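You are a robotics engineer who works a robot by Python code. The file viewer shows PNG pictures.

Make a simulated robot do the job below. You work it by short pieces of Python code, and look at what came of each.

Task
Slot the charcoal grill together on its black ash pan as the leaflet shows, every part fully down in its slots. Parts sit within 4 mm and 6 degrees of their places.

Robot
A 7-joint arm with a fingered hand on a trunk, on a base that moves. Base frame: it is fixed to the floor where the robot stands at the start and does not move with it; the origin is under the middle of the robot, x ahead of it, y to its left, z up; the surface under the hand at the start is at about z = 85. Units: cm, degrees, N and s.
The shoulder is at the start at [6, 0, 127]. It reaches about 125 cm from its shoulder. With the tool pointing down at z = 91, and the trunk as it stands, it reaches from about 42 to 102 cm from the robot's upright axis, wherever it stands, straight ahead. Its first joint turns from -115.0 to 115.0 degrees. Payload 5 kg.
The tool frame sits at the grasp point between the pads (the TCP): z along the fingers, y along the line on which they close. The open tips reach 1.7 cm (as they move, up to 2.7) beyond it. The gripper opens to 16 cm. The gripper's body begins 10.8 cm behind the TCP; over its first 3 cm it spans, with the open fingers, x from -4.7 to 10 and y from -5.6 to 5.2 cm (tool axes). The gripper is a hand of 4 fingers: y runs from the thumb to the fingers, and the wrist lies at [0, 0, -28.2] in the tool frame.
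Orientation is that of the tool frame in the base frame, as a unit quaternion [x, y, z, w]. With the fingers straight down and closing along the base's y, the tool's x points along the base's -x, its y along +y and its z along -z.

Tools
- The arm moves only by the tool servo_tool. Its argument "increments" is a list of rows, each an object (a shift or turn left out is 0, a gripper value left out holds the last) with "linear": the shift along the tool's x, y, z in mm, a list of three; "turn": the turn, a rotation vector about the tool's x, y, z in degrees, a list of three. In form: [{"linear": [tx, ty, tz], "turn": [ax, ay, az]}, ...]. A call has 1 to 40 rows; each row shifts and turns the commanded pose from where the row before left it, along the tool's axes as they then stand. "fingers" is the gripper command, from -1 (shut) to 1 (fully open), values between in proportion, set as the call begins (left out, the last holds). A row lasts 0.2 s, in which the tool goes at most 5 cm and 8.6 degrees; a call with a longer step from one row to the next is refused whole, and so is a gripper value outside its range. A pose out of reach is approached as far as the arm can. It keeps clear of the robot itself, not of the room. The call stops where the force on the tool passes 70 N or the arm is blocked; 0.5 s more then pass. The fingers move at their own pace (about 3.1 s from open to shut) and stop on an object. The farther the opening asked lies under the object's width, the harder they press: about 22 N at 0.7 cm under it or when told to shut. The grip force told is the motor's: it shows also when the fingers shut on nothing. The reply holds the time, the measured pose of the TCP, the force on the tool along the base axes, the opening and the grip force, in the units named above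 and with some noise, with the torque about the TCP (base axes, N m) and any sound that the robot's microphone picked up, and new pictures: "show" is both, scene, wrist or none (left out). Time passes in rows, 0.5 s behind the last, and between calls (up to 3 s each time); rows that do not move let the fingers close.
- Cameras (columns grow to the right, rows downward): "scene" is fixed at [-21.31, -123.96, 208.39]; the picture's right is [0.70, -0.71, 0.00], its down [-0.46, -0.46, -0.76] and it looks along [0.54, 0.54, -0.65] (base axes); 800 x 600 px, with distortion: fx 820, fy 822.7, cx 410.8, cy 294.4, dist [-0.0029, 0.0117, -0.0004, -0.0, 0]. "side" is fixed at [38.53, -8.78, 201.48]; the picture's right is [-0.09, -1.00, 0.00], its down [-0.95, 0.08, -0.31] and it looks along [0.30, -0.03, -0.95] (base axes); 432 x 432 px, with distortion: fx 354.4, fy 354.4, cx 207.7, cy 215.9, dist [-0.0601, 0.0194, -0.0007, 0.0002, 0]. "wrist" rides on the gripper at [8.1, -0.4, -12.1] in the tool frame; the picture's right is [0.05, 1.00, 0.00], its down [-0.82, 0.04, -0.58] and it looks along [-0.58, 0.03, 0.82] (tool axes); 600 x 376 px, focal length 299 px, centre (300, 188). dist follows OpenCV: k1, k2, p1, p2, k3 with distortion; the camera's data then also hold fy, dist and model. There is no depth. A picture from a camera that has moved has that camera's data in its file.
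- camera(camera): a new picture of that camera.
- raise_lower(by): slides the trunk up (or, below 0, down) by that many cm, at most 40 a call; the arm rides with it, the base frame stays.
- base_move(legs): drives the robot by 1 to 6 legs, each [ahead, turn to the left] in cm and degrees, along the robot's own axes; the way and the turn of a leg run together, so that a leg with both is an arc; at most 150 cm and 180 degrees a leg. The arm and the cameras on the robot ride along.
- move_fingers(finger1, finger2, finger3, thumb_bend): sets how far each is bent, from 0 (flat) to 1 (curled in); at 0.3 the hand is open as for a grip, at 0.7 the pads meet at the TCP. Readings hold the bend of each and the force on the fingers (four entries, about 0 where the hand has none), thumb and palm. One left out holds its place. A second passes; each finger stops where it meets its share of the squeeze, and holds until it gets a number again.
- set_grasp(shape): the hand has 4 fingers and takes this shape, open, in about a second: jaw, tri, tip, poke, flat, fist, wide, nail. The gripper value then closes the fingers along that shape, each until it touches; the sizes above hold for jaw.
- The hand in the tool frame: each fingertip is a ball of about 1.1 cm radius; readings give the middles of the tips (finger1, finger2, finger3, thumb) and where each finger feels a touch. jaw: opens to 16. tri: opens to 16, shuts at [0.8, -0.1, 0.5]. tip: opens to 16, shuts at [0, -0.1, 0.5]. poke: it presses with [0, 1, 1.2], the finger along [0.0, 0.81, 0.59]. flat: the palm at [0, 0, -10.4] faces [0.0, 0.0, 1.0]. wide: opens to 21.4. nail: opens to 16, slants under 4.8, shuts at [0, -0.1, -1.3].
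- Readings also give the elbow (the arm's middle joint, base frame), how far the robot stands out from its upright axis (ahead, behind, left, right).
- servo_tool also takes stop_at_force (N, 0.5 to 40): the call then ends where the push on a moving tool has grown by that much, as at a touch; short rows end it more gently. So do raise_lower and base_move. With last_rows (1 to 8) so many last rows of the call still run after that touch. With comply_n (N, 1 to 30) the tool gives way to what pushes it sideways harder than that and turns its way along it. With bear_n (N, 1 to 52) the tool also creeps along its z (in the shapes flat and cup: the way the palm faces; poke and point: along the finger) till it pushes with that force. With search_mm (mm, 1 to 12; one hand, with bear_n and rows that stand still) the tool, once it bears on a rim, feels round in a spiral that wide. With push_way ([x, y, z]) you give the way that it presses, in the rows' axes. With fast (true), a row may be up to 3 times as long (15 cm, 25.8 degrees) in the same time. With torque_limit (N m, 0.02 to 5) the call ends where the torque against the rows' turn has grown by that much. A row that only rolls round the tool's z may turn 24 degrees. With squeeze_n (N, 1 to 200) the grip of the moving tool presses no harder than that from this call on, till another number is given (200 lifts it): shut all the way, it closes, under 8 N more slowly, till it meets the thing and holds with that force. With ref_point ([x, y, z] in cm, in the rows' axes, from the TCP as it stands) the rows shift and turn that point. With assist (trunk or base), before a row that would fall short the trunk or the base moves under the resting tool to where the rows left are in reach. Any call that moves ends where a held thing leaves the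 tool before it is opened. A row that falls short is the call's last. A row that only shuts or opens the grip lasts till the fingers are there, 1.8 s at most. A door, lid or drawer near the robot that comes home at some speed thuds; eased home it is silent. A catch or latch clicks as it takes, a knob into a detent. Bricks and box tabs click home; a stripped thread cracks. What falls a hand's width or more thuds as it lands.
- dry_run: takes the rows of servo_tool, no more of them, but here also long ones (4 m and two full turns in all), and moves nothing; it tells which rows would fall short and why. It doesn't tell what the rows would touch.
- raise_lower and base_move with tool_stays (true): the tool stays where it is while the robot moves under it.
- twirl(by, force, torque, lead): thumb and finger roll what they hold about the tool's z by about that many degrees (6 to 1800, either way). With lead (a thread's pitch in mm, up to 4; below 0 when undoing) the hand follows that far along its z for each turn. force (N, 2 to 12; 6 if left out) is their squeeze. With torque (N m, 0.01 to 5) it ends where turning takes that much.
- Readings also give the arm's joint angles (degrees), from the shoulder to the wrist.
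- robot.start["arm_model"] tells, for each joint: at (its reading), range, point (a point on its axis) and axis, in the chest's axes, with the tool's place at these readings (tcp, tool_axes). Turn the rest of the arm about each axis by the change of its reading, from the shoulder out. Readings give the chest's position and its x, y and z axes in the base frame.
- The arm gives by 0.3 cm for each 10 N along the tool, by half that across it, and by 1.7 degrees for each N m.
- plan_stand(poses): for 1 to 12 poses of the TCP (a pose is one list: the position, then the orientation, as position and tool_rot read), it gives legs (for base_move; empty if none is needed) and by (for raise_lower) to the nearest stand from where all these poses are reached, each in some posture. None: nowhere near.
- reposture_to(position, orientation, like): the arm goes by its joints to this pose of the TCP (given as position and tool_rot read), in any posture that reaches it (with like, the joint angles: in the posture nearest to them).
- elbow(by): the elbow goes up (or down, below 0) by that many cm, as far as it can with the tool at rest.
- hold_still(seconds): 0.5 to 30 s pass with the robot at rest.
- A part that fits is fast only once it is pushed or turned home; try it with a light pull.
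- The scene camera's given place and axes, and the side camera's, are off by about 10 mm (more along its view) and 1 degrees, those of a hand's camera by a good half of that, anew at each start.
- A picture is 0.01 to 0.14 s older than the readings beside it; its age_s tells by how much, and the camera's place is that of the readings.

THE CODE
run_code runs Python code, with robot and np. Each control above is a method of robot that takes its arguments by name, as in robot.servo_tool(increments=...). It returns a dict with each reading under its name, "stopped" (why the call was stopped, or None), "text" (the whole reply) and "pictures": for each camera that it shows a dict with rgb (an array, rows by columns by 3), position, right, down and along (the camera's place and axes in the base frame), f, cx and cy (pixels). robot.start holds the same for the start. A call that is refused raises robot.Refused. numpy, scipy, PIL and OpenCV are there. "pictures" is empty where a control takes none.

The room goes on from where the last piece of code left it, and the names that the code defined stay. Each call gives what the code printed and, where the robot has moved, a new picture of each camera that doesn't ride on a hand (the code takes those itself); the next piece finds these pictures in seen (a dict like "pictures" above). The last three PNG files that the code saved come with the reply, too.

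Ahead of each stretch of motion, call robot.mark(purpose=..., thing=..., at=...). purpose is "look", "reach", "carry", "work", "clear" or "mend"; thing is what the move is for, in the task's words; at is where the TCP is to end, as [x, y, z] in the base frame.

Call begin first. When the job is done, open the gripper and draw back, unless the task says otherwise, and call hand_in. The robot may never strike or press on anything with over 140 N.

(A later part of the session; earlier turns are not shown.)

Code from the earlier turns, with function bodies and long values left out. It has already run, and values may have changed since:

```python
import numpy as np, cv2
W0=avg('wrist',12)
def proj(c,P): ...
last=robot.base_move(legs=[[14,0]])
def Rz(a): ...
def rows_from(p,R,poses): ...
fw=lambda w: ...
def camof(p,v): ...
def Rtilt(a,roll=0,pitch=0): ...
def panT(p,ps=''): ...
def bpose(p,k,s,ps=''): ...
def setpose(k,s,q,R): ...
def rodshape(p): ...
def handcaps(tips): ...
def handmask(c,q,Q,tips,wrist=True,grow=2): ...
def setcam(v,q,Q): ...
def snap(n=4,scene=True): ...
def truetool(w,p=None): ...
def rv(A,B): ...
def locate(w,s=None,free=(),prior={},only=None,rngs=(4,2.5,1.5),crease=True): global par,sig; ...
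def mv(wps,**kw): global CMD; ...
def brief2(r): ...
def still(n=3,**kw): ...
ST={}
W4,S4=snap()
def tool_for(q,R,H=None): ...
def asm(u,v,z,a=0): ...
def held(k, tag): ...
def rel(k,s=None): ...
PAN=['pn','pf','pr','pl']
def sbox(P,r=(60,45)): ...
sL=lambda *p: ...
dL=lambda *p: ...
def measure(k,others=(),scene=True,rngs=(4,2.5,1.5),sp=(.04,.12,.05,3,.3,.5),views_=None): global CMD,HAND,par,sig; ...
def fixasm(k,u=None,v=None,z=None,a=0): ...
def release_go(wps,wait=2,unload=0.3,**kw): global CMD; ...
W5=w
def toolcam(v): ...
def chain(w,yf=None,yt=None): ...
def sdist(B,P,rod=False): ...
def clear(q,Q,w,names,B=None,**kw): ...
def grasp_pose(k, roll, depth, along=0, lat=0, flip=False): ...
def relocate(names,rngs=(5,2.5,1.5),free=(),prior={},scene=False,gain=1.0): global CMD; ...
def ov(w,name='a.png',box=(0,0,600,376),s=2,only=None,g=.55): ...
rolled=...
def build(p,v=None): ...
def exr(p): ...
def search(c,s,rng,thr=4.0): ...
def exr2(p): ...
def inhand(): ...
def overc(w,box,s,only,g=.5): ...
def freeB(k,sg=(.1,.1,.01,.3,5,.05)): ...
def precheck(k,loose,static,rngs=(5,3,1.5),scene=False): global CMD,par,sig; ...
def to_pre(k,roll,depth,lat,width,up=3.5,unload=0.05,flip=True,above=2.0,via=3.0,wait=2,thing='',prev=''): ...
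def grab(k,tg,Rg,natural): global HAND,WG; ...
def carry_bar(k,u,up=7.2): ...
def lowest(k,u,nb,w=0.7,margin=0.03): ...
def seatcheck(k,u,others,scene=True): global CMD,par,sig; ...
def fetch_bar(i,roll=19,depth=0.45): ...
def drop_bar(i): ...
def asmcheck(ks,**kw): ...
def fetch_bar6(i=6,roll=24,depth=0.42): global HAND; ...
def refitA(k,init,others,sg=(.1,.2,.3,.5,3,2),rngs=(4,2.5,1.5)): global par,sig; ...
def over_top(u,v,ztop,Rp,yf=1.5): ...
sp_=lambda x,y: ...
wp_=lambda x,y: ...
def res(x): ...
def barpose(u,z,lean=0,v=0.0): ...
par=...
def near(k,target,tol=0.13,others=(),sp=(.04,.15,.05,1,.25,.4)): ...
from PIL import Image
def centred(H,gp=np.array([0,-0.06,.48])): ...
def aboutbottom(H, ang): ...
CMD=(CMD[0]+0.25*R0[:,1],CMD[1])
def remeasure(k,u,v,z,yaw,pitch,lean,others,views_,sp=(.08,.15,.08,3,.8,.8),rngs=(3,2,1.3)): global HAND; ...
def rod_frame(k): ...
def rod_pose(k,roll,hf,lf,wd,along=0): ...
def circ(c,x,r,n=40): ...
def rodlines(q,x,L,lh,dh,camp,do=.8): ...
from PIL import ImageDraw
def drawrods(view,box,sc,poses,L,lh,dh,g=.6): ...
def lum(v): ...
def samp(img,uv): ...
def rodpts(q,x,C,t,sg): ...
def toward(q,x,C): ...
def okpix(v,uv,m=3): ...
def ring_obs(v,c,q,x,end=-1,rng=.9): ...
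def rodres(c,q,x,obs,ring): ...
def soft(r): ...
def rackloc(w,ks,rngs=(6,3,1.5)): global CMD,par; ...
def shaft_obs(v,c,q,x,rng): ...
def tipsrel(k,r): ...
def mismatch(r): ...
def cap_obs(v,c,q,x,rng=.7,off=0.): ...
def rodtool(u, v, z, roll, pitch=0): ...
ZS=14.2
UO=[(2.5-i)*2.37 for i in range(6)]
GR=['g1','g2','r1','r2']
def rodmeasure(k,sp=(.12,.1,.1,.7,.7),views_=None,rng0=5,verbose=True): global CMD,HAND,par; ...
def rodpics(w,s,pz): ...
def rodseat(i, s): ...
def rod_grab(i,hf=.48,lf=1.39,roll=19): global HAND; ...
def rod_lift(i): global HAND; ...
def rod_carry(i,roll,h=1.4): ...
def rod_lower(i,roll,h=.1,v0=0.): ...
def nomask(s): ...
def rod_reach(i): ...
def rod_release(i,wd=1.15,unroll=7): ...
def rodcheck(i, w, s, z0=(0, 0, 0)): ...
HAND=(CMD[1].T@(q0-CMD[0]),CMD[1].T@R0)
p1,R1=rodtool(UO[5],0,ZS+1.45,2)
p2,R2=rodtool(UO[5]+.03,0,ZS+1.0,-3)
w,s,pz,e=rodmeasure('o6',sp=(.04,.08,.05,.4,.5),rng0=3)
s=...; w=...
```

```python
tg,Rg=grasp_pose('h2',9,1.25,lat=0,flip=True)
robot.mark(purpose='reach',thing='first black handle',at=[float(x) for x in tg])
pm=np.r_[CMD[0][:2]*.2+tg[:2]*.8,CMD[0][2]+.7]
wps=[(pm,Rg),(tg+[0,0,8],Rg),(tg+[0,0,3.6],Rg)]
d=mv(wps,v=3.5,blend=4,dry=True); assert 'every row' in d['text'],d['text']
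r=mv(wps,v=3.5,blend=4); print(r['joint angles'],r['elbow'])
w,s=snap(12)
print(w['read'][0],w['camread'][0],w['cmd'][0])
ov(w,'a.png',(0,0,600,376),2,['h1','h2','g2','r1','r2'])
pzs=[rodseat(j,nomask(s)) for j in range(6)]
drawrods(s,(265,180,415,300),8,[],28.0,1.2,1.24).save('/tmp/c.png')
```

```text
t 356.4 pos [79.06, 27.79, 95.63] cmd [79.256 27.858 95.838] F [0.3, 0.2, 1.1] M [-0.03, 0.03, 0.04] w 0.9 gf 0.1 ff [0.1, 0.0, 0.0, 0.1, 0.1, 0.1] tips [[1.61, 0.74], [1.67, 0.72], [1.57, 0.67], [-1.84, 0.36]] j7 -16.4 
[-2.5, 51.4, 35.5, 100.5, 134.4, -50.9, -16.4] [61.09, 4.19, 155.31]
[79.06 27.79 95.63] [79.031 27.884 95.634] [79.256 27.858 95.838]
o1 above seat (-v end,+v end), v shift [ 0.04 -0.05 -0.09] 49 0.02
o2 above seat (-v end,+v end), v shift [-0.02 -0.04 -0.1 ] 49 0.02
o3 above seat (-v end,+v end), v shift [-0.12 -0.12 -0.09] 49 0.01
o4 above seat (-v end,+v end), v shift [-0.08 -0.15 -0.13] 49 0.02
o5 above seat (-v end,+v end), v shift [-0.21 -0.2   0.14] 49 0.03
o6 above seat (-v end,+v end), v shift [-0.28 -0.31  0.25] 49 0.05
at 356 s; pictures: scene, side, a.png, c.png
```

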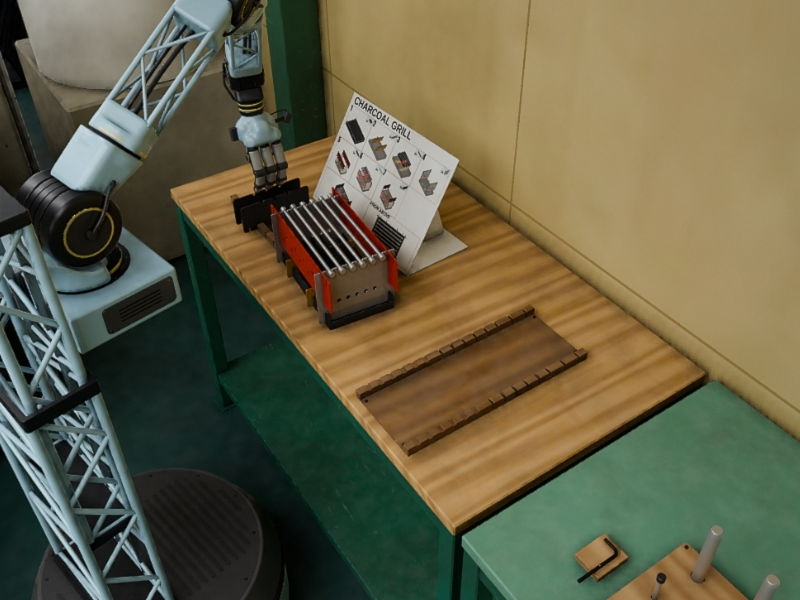

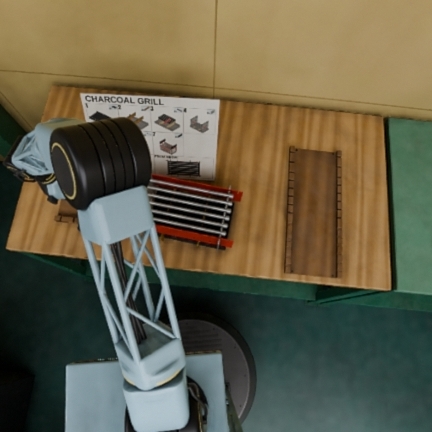

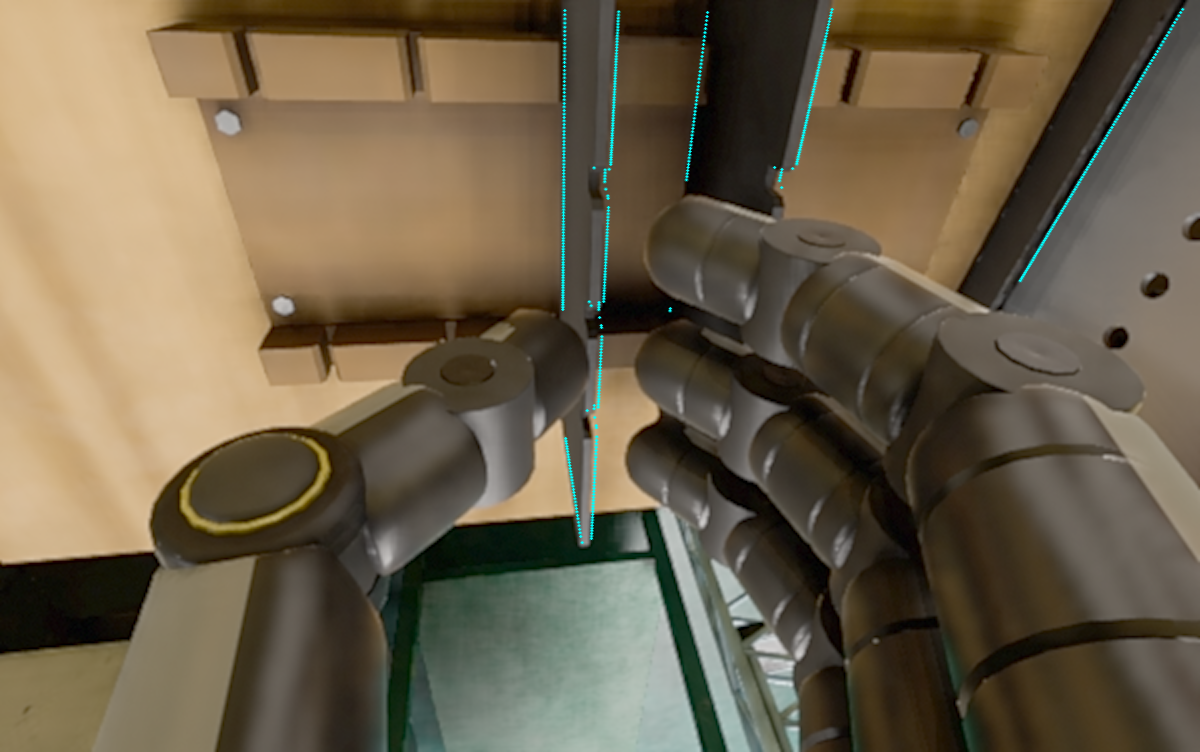

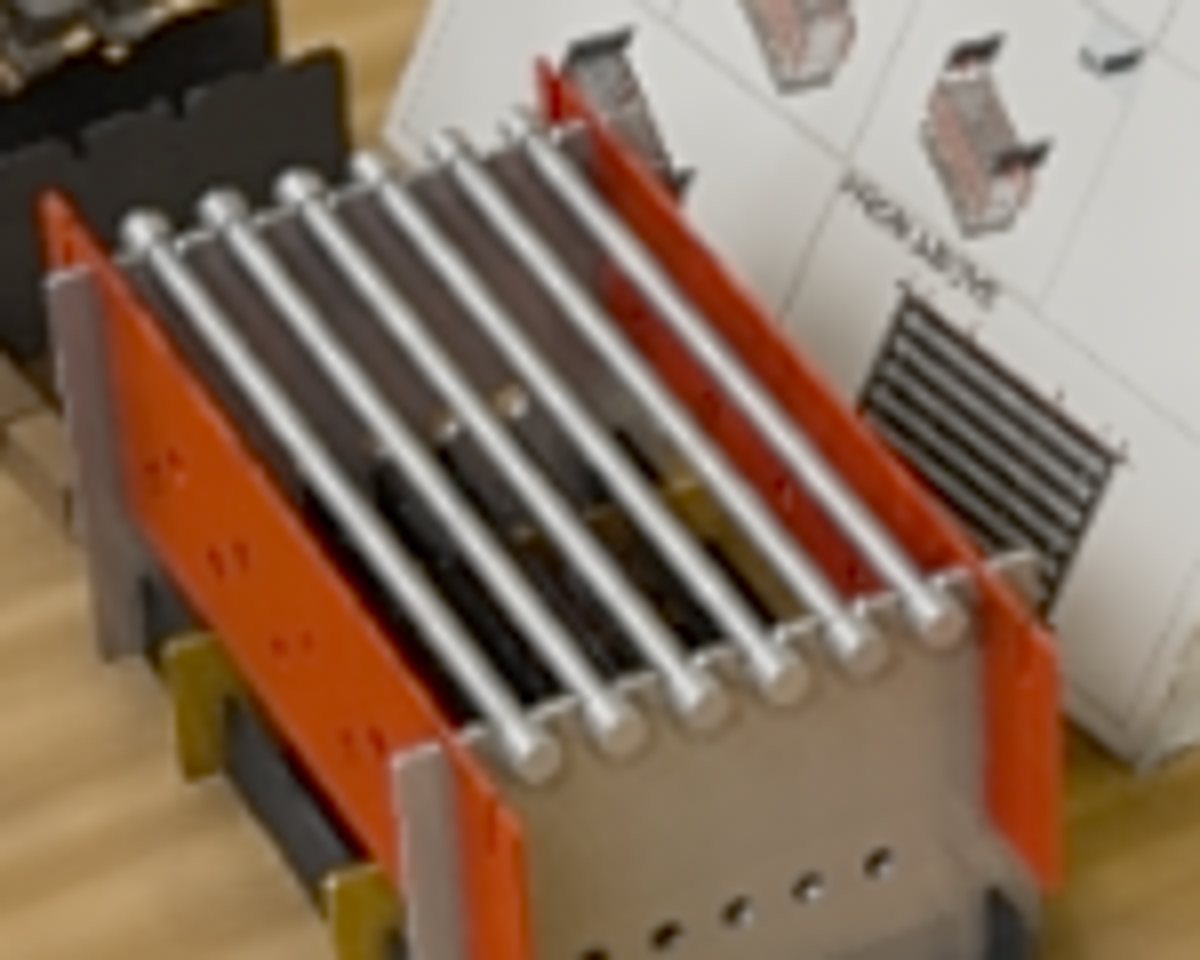

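```python
w=precheck('h2',['h2','h1'],['g2','r1','r2']+PAN,rngs=(4,2.5,1.5),scene=False)
ov(w,'a.png',(200,0,500,300),4,['h1','h2'])
for lat in(-.2,-.1,0,.1):
    tg,Rg=grasp_pose('h2',9,1.25,lat=lat,flip=True); print(lat,tg,clear(tg,Rg,1.0,['h1','h2']))
print(CMD[0])
```

```text
{'w': (494, 0.16)}
tool-cmd [-0.066 -0.047 -0.125] [ 0.136  0.385 -0.035] -read [0.13  0.021 0.083]
h2 shift [-0.039  0.073 -0.002] turn [ 0.076 -0.036  0.096]; h1 shift [ 0.022  0.042 -0.001] turn [0.19  0.013 0.015]; 
-0.2 [79.262 28.124 92.236] {'h1': (0.45, 'f3@1.0'), 'h2': (0.15, 'f3@0.0')}
-0.1 [79.244 28.026 92.236] {'h1': (0.37, 'f3@1.0'), 'h2': (0.25, 'f3@0.0')}
0 [79.226 27.928 92.236] {'h1': (0.29, 'f3@1.0'), 'h2': (0.34, 'th@0.0')}
0.1 [79.207 27.83  92.236] {'h1': (0.21, 'f3@1.0'), 'h2': (0.24, 'th@0.0')}
[79.19  27.811 95.713]
at 356 s; pictures: a.png
```

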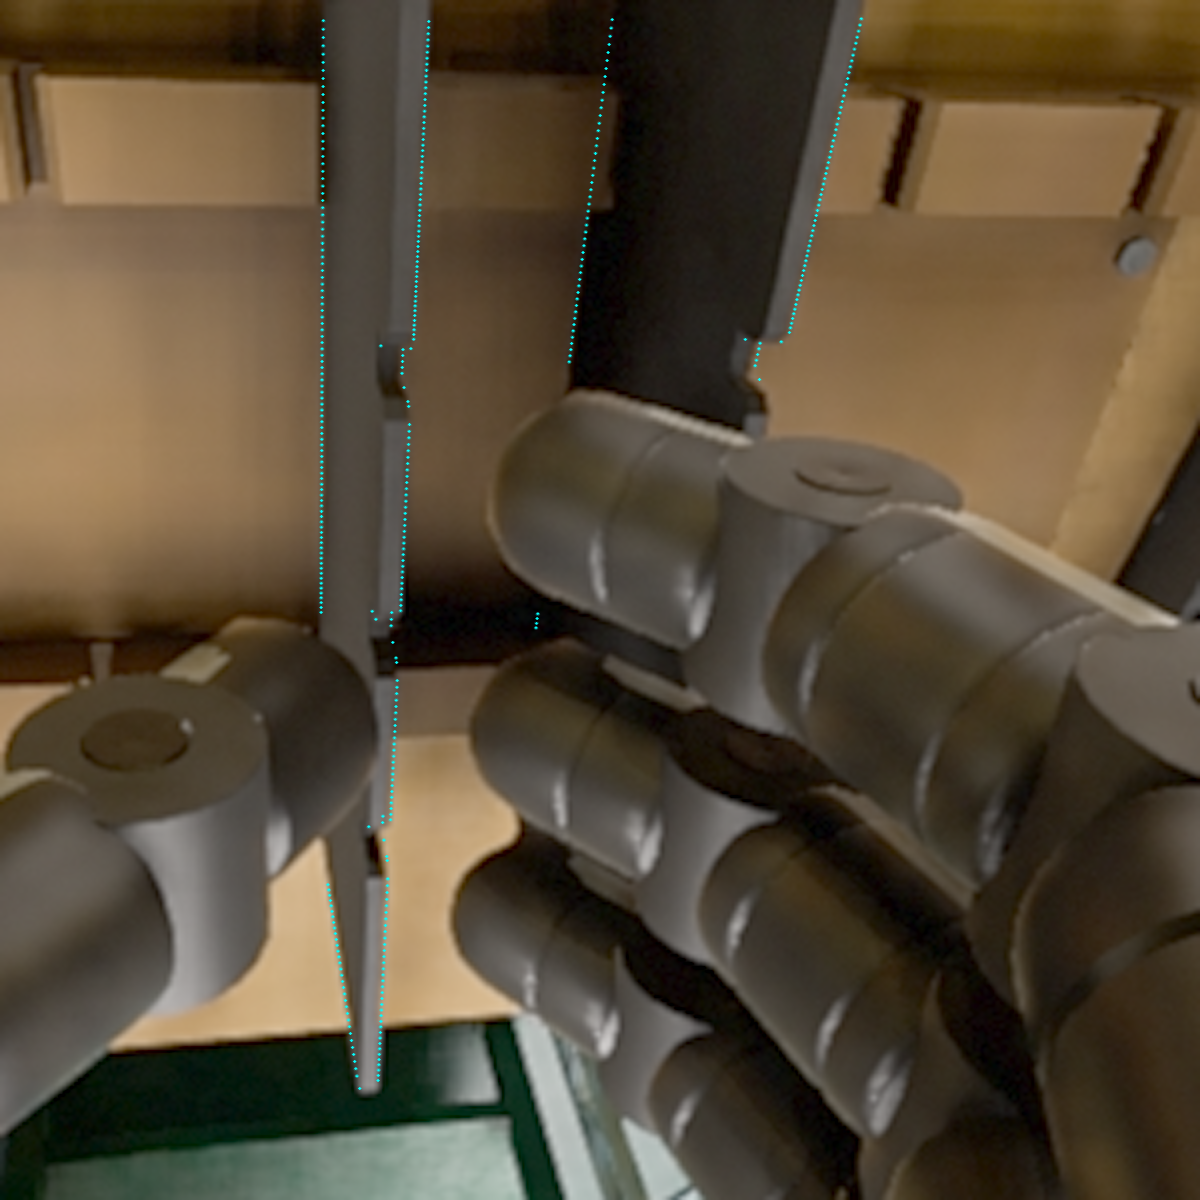

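```python
def handle_fetch(k,v,name,depth=1.35,lat=-.05):
    global HAND
    tg,Rg=grasp_pose(k,9,depth,lat=lat,flip=True)
    r=mv([(np.r_[tg[:2],tg[2]+2.2],Rg),(tg,Rg)],v=1.0,stop_at_force=3); assert not r['stopped']
    r=still(2,fingers=-1,squeeze_n=200); assert r['gripper_force']>15
    q0,R0=bpose(par,k,ST[k]); HAND=rolled((CMD[1].T@(q0-CMD[0]),CMD[1].T@R0),9.0)
    tc=np.array(r['touch']); gp=np.array([0,(tc[:3,1].mean()+tc[3,1])/2,.48]); HAND=centred(HAND,gp)
    robot.mark(purpose='carry',thing=name,at=[float(x) for x in tool_for(*asm(0,v,10.6,0))[0]])
    p0,R0_=CMD
    r=mv([(p0+[0,0,2.6],R0_)],v=0.7,stop_at_force=12); assert not r['stopped'] and r['force'][2]<-1.2
    pt,Rt=tool_for(*asm(0,v,15.7,0))
    wps=[(np.r_[p0[:2],pt[2]+1.8],R0_),(pt+[0,0,1.8],Rt),(pt,Rt)]
    d=mv(wps,v=3.0,acc=.9,blend=3,dry=True); assert 'every row' in d['text'],d['text']
    r=mv(wps,v=3.0,acc=0.9,blend=3); print(r['joint angles'])
    return measure(k,GR)
w,s=handle_fetch('h2',-15.08,'first black handle')
print(inhand())
ov(w,'a.png',(0,0,600,376),2,['h2']+GR)
ov(w,'b.png',(240,170,400,300),7,['h2']+GR)
ov(s,'c.png',(290,200,430,340),8,['h2']+GR)
```

```text
t 358.2 pos [79.22, 27.93, 92.1] cmd [79.235 27.977 92.136] F [0.1, 0.3, 0.5] M [0.0, 0.02, -0.01] w 0.9 gf 0.1 ff [0.0, 0.0, 0.1, 0.1, 0.1, 0.0] tips [[1.61, 0.74], [1.67, 0.72], [1.57, 0.67], [-1.84, 0.36]] j7 -14.3 
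t 360.1 pos [79.23, 27.93, 92.1] cmd [79.235 27.977 92.136] F [-0.06, 0.1, 0.09] M [-0.03, 0.0, 0.01] w 0.0 gf 21.8 ff [6.1, 6.3, 6.2, 0.1, 18.7, 0.1] tips [[0.87, 0.63], [0.92, 0.66], [0.84, 0.61], [-1.14, 0.3]] j7 -14.3 
    touch: [[2.99, 0.08, 0.48], [0.04, 0.1, 0.48], [-3.04, 0.08, 0.51], [-0.01, -0.15, 0.47]]
t 362.2 pos [79.15, 27.84, 94.74] cmd [79.235 27.977 94.736] F [0.5, 0.9, -3.1] M [0.01, -0.02, 0.02] w 0.0 gf 22.6 ff [6.1, 6.3, 6.3, 0.0, 18.8, 0.0] tips [[0.87, 0.63], [0.92, 0.66], [0.84, 0.61], [-1.14, 0.3]] j7 -15.2 
    touch: [[3.05, 0.14, 0.52], [0.01, 0.13, 0.41], [-2.97, 0.14, 0.52], [0.08, -0.11, 0.48]]
t 367.4 pos [68.51, -19.34, 107.31] cmd [ 68.711 -19.391 107.279] F [0.1, -0.6, -3.3] M [-0.02, 0.02, -0.02] w 0.0 gf 21.8 ff [6.2, 6.4, 6.3, 0.0, 19.0, 0.0] tips [[0.87, 0.63], [0.92, 0.66], [0.84, 0.61], [-1.14, 0.3]] j7 -55.0 
    touch: [[2.99, 0.12, 0.49], [-0.01, 0.06, 0.56], [-2.98, 0.07, 0.41], [0.02, -0.25, 0.51]]
[48.4, 27.4, 37.2, 124.3, 139.5, -41.1, -55.0]
{'w': (620, 0.17), 's': (545, 0.25)}
tool [ 68.496 -19.404 107.294] | -cmd [-0.215 -0.013  0.015] [-0.093 -0.274  0.025] | -read [-0.014 -0.064 -0.016] | -cam [-0.003  0.05   0.014]
h2 in pan frame [ -0.227 -15.305  15.772] [-0.205 -0.221 -1.119] (yaw,pitch,lean) sig [0.017 0.006 0.015 0.034 0.033 0.115] | moved in hand [-0.056 -0.151  0.054] [-1.109  0.07  -0.229]
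7.9
at 367 s; pictures: scene, side, a.png, b.png, c.png
```

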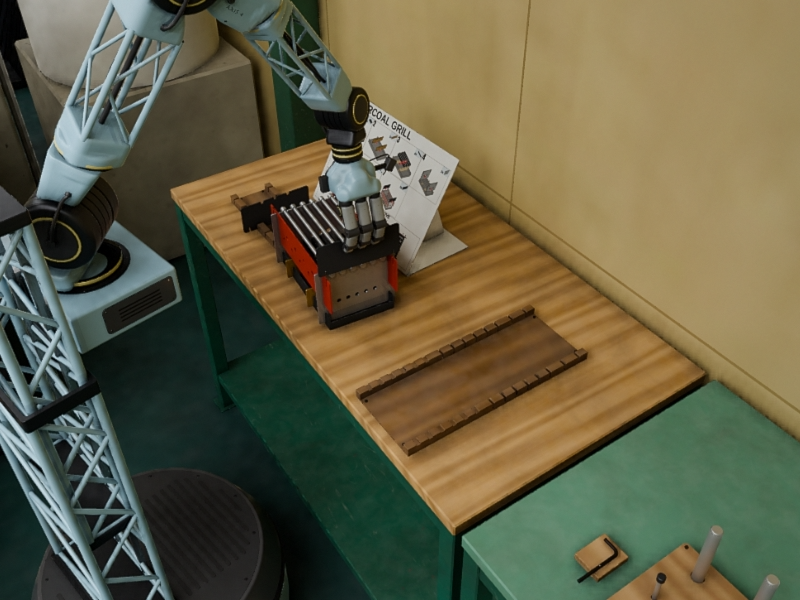

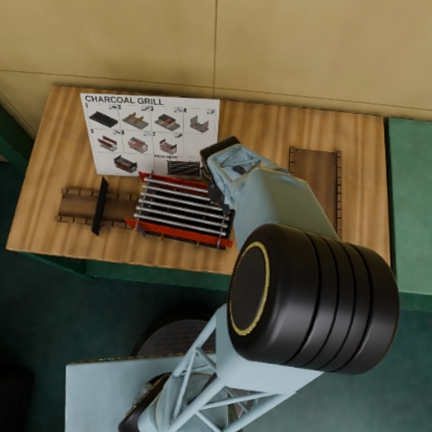

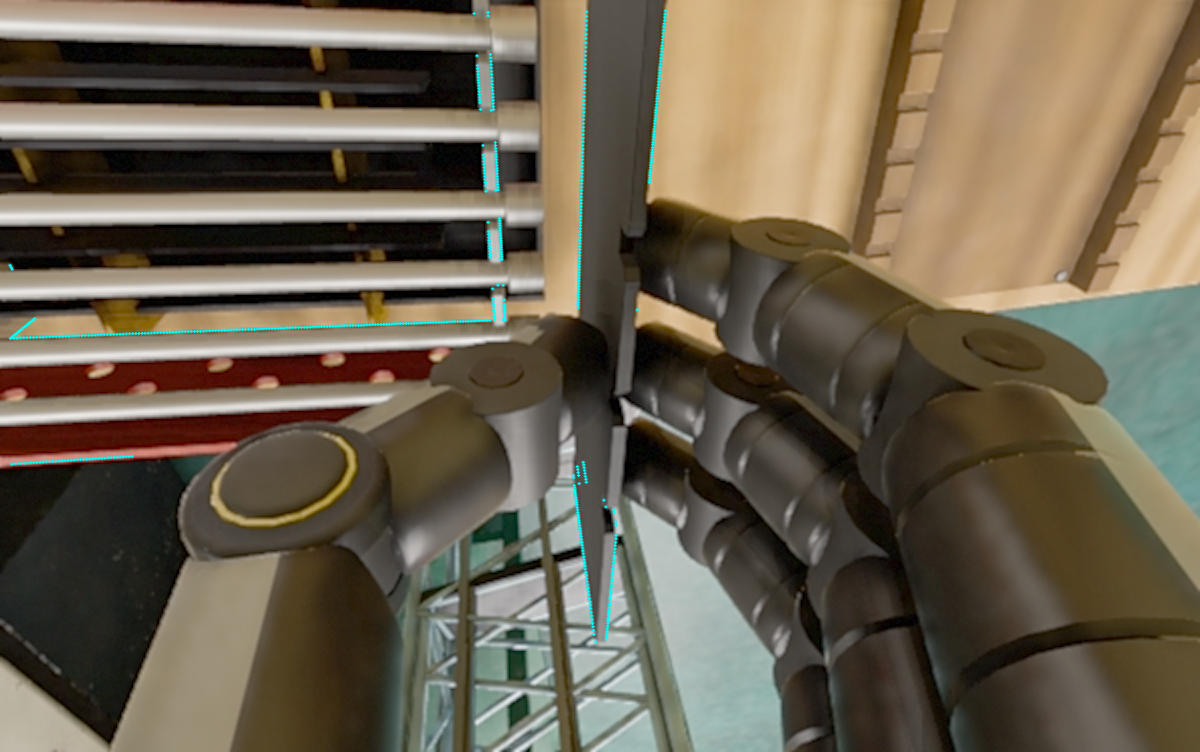

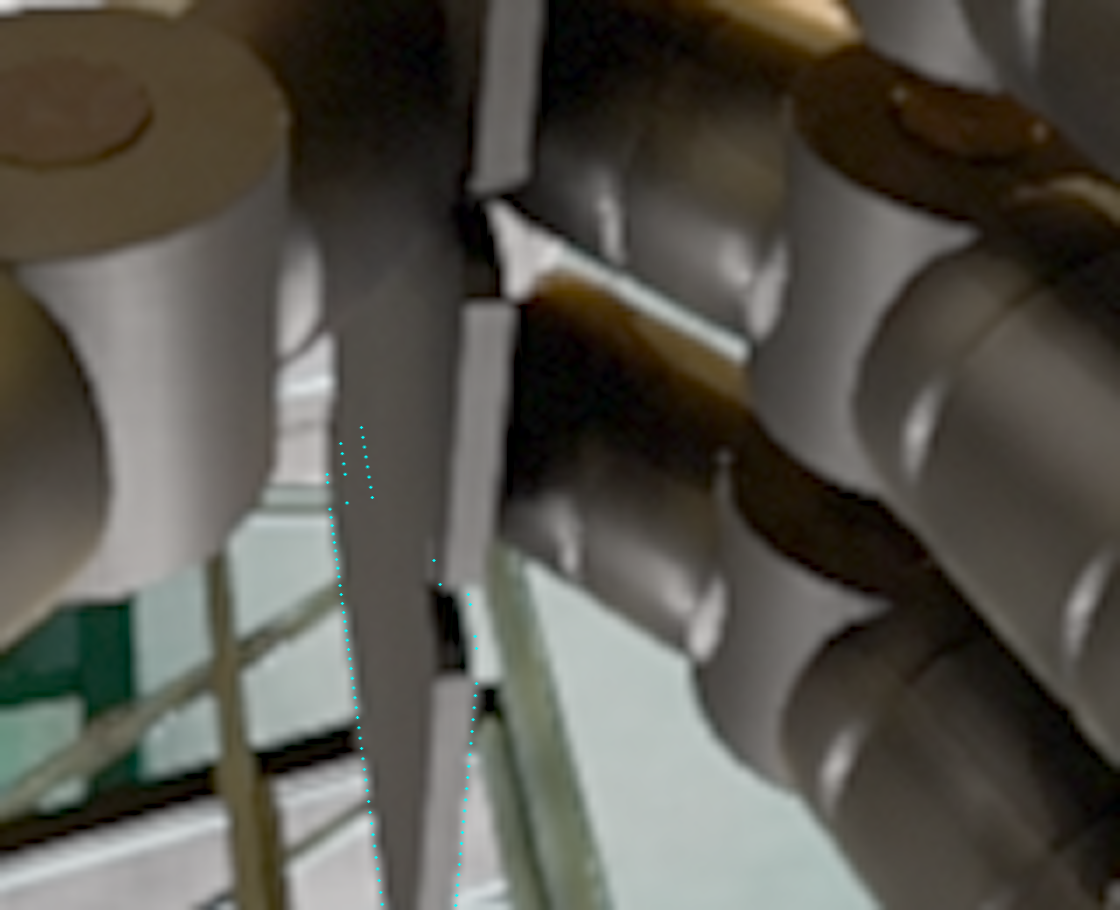

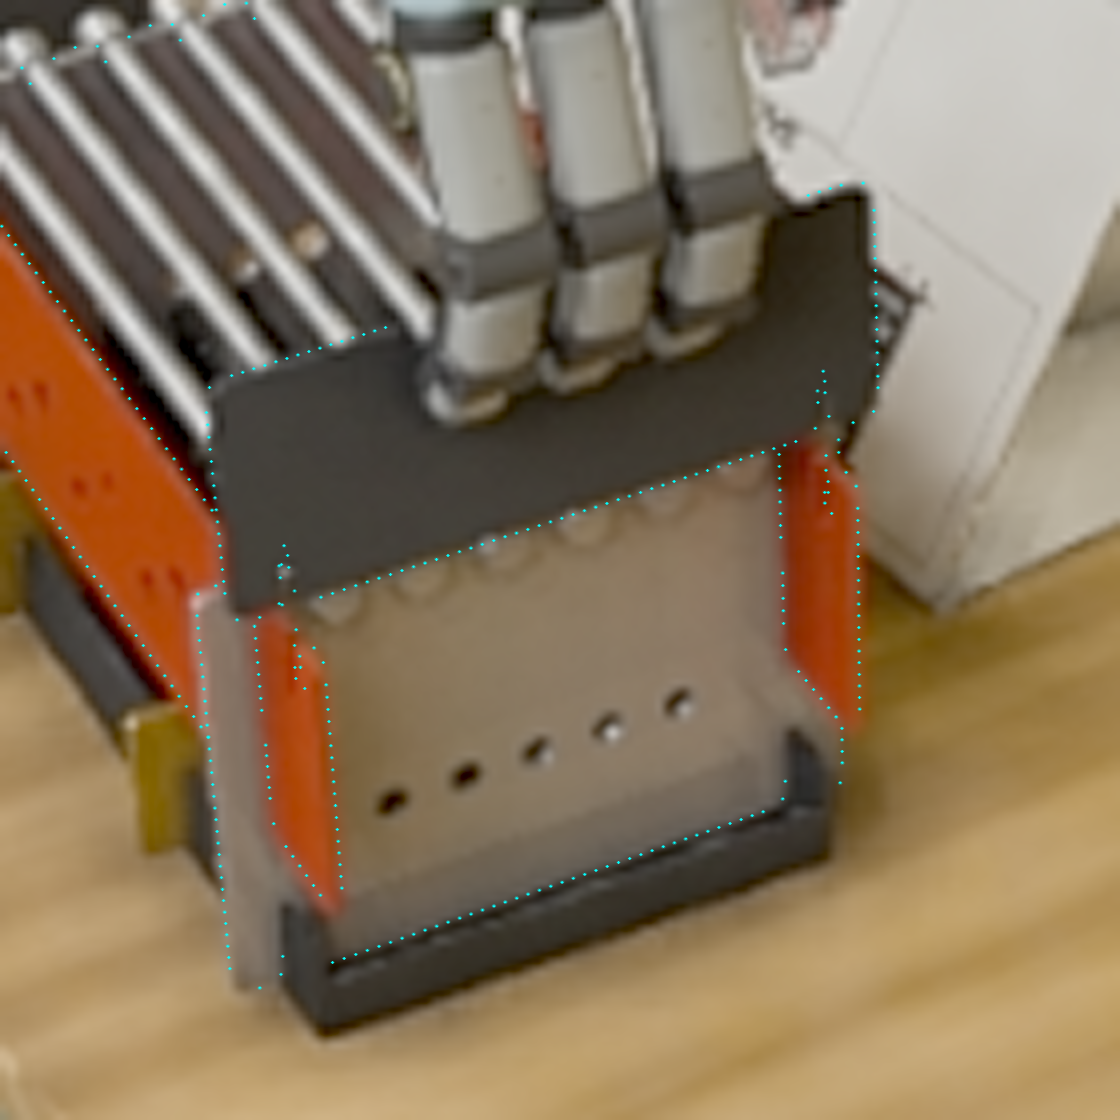

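```python
def handle_insert(k,v):
    r=mv([tool_for(*asm(0,v,15.05,0))],v=0.8)
    w,s,ok=near(k,(0,v),0.14,GR); q,e=rel(k)
    if not(ok and abs(e[0])<.6): return w,s,False
    r=mv([tool_for(*asm(0,v,14.6,0)),tool_for(*asm(0,v,10.25,0))],v=0.4,blend=.3,stop_at_force=8)
    print(r['stopped'],r['force'],r['moment'])
    w,s=measure(k,GR,sp=(.06,.15,.15,1.5,.6,.4),rngs=(3,2,1.3)); return w,s,True
w,s,ok=handle_insert('h2',-15.1)
ov(w,'a.png',(0,0,600,376),2,['h2']+GR)
ov(s,'c.png',(290,200,430,340),8,['h2']+GR)
```

```text
t 368.1 pos [68.75, -19.3, 106.53] cmd [ 68.759 -19.401 106.575] F [0.2, -0.2, -3.0] M [0.0, 0.0, -0.01] w 0.0 gf 22.2 ff [6.2, 6.6, 6.3, 0.1, 19.0, 0.0] tips [[0.87, 0.63], [0.92, 0.66], [0.84, 0.61], [-1.14, 0.3]] j7 -55.3 
    touch: [[2.94, 0.1, 0.44], [0.0, 0.07, 0.55], [-2.97, 0.12, 0.6], [-0.06, -0.17, 0.45]]
{'w': (592, 0.14), 's': (527, 0.23)}
tool [ 68.787 -19.41  106.502] | -cmd [ 0.028 -0.009 -0.073] [-0.011 -0.027 -0.219] | -read [ 0.037 -0.11  -0.028] | -cam [ 0.058 -0.058  0.056]
h2 in pan frame [ -0.033 -15.102  15.004] [-0.188 -0.084 -0.054] (yaw,pitch,lean) sig [0.017 0.006 0.015 0.031 0.033 0.108] | moved in hand [-0.065 -0.001  0.028] [-0.051 -0.055  0.03 ]
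t 370.9 pos [68.96, -19.42, 102.85] cmd [ 68.855 -19.39  102.848] F [-1.9, -0.3, -0.7] M [0.0, 0.01, 0.03] w 0.02 gf 21.8 ff [6.8, 7.2, 7.7, 0.0, 21.1, 0.0] tips [[0.87, 0.63], [0.92, 0.66], [0.84, 0.61], [-1.14, 0.3]] j7 -51.0 STOP stopped in row 12: the force on the tool changed by as much as was asked; the commanded pose now lies on the row's line, as far along as the tool got
    touch: [[2.98, 0.06, 0.59], [-0.04, 0.14, 0.52], [-3.03, 0.11, 0.47], [0.03, -0.16, 0.41]]
stopped in row 12: the force on the tool changed by as much as was asked; the commanded pose now lies on the row's line, as far along as the tool got [-1.9, -0.3, -0.7] [0.0, 0.01, 0.03]
{'w': (430, 0.13), 's': (504, 0.2)}
tool [ 68.75  -19.472 102.865] | -cmd [-0.106 -0.081  0.017] [ 0.278 -0.227 -0.183] | -read [-0.21  -0.052  0.015] | -cam [-0.001 -0.111  0.018]
h2 in pan frame [ -0.077 -15.242  11.417] [-0.112 -0.161 -0.532] (yaw,pitch,lean) sig [0.017 0.006 0.016 0.038 0.038 0.135] | moved in hand [-0.033 -0.095  0.049] [-0.688 -0.008  0.168]
at 371 s; pictures: scene, side, a.png, c.png
```

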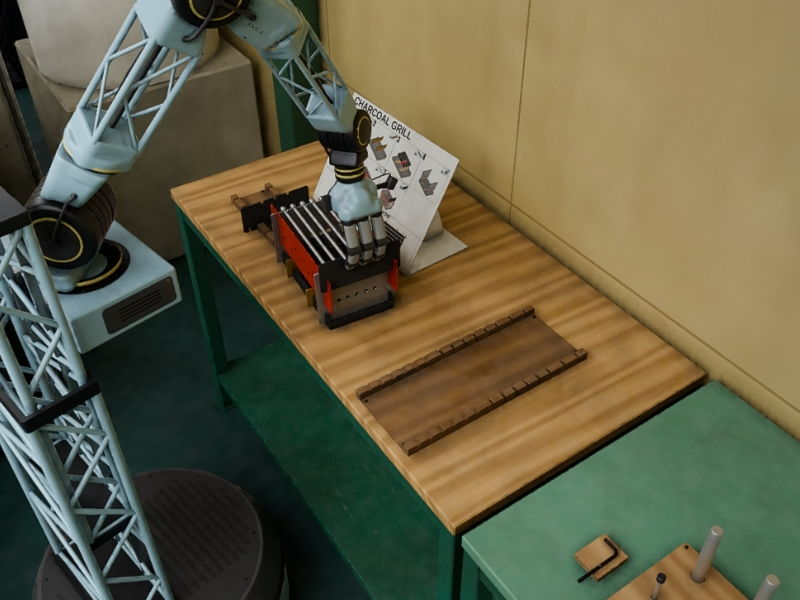

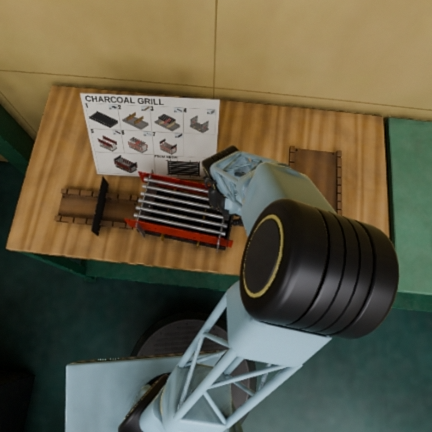

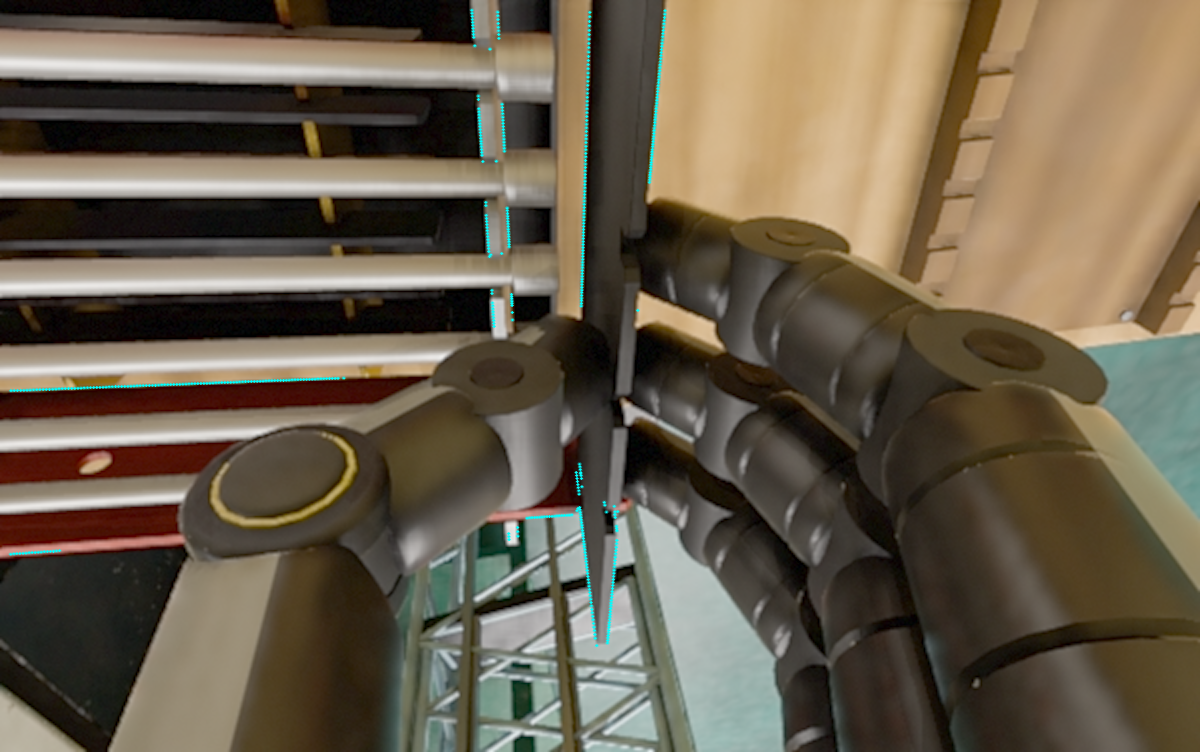

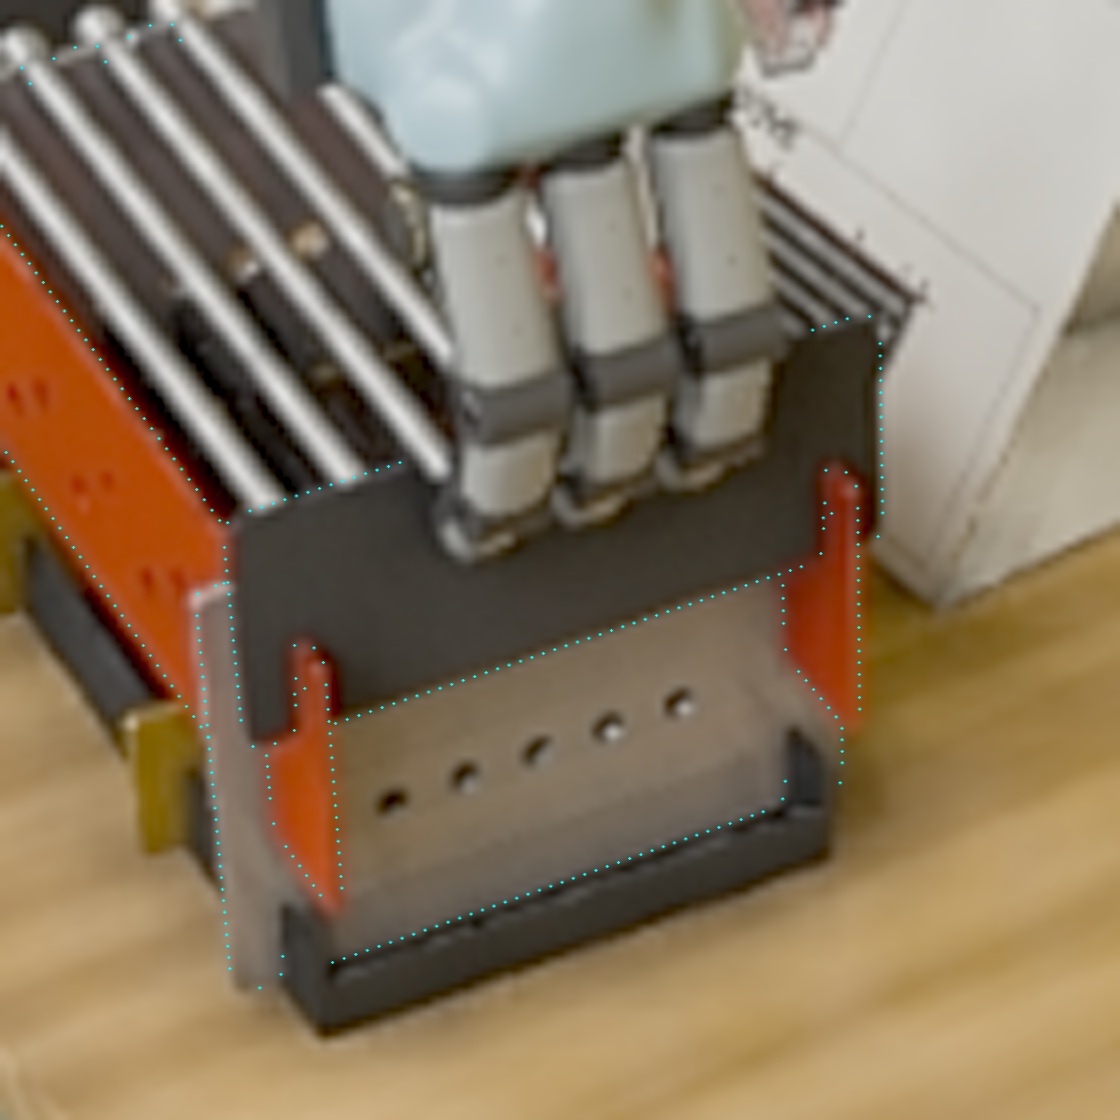

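```python
w,s=snap(24)
def mark3(view,P,box,sc,g=.5):
    c=camof(par,view); im=np.clip(view['f32'][box[1]:box[3],box[0]:box[2]]/255.,0,1)**g
    I=Image.fromarray((im*255).astype('uint8')).resize(((box[2]-box[0])*sc,(box[3]-box[1])*sc),Image.BICUBIC); D=ImageDraw.Draw(I)
    for p_,txt in P:
        a,b=(proj(c,np.array([p_]))[0]+.5-np.array(box[:2]))*sc; D.ellipse([a-2,b-2,a+2,b+2],fill=(0,255,255)); D.text((a+6,b-5),txt,fill=(0,255,255))
    return I
q,R=bpose(par,'h1','B')
P=[(q+R@[-7.82+.6,-.15,h],str(h)) for h in(0,.5,1.,1.5,2.)]
c=camof(par,s); uv=proj(c,np.array([P[2][0]]))[0].astype(int)
A=mark3(s,P,(uv[0]-15,uv[1]-12,uv[0]+15,uv[1]+12),20)
P=[(asm(-7.97,15.08+.6,14.63-h)[0],str(h)) for h in(0,1.,2.,3.)]; uv=proj(c,np.array([P[1][0]]))[0].astype(int)
B_=mark3(s,P,(uv[0]-15,uv[1]-12,uv[0]+15,uv[1]+12),20)
P=[(asm(7.67,15.08+.6,14.63-h)[0],str(h)) for h in(0,1.,2.,3.)]; uv=proj(c,np.array([P[1][0]]))[0].astype(int)
C_=mark3(s,P,(uv[0]-15,uv[1]-12,uv[0]+15,uv[1]+12),20)
I=Image.new('RGB',(1800,480)); [I.paste(x,(600*i,0)) for i,x in enumerate((A,B_,C_))]; I.save('/tmp/a.png')
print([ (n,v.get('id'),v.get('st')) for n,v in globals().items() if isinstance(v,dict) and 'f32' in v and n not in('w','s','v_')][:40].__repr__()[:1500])
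```

```text
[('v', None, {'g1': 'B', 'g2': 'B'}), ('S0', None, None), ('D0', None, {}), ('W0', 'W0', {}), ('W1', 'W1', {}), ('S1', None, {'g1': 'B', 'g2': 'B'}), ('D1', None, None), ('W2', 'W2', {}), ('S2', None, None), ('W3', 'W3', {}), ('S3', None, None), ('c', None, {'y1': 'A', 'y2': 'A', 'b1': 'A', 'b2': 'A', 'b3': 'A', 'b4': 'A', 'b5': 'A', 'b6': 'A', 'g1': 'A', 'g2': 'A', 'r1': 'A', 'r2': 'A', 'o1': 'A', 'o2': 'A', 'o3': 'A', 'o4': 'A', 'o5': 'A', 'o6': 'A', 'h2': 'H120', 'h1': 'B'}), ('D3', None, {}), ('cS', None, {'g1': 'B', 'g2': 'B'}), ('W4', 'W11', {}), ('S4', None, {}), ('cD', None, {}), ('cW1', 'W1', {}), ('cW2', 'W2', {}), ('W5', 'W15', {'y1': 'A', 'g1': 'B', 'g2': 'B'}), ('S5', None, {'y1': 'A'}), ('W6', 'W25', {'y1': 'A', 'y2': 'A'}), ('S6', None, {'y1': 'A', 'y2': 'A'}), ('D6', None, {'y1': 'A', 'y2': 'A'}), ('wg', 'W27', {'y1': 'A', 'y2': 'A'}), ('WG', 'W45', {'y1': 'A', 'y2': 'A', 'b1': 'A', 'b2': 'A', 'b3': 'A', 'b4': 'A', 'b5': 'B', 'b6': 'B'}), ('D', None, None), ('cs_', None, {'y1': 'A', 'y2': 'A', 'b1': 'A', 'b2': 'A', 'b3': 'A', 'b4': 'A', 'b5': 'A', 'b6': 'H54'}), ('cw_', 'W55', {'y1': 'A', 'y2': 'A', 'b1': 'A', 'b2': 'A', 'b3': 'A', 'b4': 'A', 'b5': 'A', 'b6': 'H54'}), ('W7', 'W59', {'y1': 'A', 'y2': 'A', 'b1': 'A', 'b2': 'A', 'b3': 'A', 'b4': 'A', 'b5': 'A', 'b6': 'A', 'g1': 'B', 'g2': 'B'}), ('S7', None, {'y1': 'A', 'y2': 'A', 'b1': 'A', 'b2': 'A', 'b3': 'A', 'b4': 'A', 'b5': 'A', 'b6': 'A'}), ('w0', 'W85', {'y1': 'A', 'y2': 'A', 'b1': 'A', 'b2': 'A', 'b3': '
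at 371 s; pictures: a.png
```

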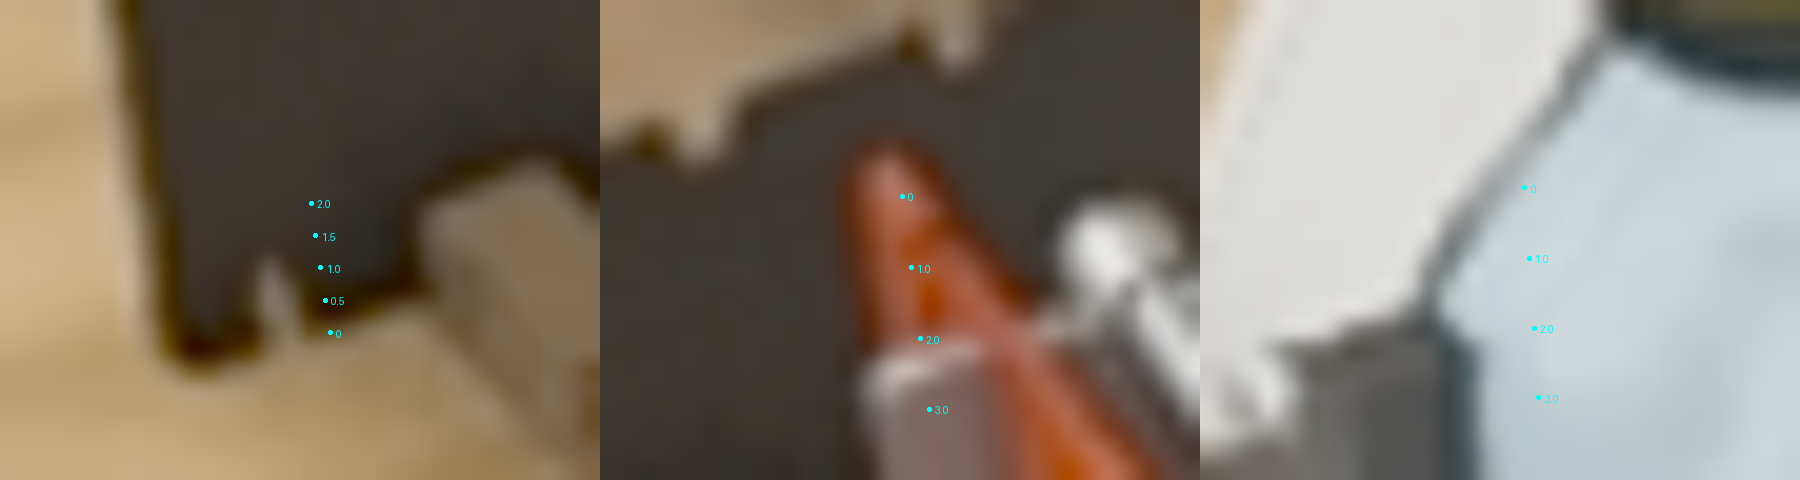

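```python
ims=[]
for nm in ['W0','W1','W2','W3','W4','W5','W6','W7']:
    V=globals()[nm]; c=camof(par,V); C=np.array(c['position'])
    for k,pt,hs in [('h1',[-7.82,-.15,0],(0,1,2)),('h1',[7.82,-.15,0],(0,1,2)),('h2',[-7.82,.15,0],(0,1,2)),('r1',[15.08,.15,8.53],(0,-1,-2)),('r1',[-15.08,.15,8.53],(0,-1,-2))]:
        q,R=bpose(par,k,''); P0=q+R@np.array(pt); uv=proj(c,np.array([P0,P0+[0,0,hs[2]]]))
        d=P0-C
        if d@np.array(c['along'])>3 and okpix(V,uv,12).all(): print(nm,k,pt,uv.round(0).tolist(),'px/cm',round(np.linalg.norm(uv[1]-uv[0])/2,1),'facing',round(float(abs(d@R[:,1])/np.linalg.norm(d)),2))
```

```text
W0 r1 [15.08, 0.15, 8.53] [[156.0, 257.0], [160.0, 247.0]] px/cm 5.2 facing 0.76
W5 h1 [-7.82, -0.15, 0] [[386.0, 158.0], [391.0, 169.0]] px/cm 6.2 facing 0.46
W5 h1 [7.82, -0.15, 0] [[217.0, 150.0], [211.0, 161.0]] px/cm 6.1 facing 0.47
W5 h2 [-7.82, 0.15, 0] [[376.0, 199.0], [380.0, 211.0]] px/cm 6.6 facing 0.58
W7 h1 [7.82, -0.15, 0] [[186.0, 155.0], [183.0, 165.0]] px/cm 5.1 facing 0.19
at 371 s; pictures: none, as the robot has not moved
```

```python
tiles=[]
for V,k,pt,hs,dx in [(W0,'r1',[15.08,.15,8.53],(0,-1,-1.5,-2,-2.5),.5),(W5,'h1',[-7.82,-.15,0],(0,.5,1,1.5,2),.55),(W5,'h1',[7.82,-.15,0],(0,.5,1,1.5,2),-.55),(W5,'h2',[-7.82,-.15,0],(0,.5,1,1.5,2),.55),(S4,'r1',[-15.08,.15,8.53],(0,-1,-1.5,-2,-2.5),.6),(S4,'r1',[15.08,.15,8.53],(0,-1,-1.5,-2,-2.5),.6)]:
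    q,R=bpose(par,k,''); P=[(q+R@(np.array(pt)+[dx,0,h]),str(h)) for h in hs]; c=camof(par,V); uv=proj(c,np.array([P[2][0]]))[0].astype(int)
    tiles.append(mark3(V,P,(uv[0]-15,uv[1]-13,uv[0]+15,uv[1]+13),18,g=.6))
I=Image.new('RGB',(1620,936)); [I.paste(x,(540*(i%3),468*(i//3))) for i,x in enumerate(tiles)]; I.save('/tmp/a.png')
```

```text
at 371 s; pictures: a.png
```

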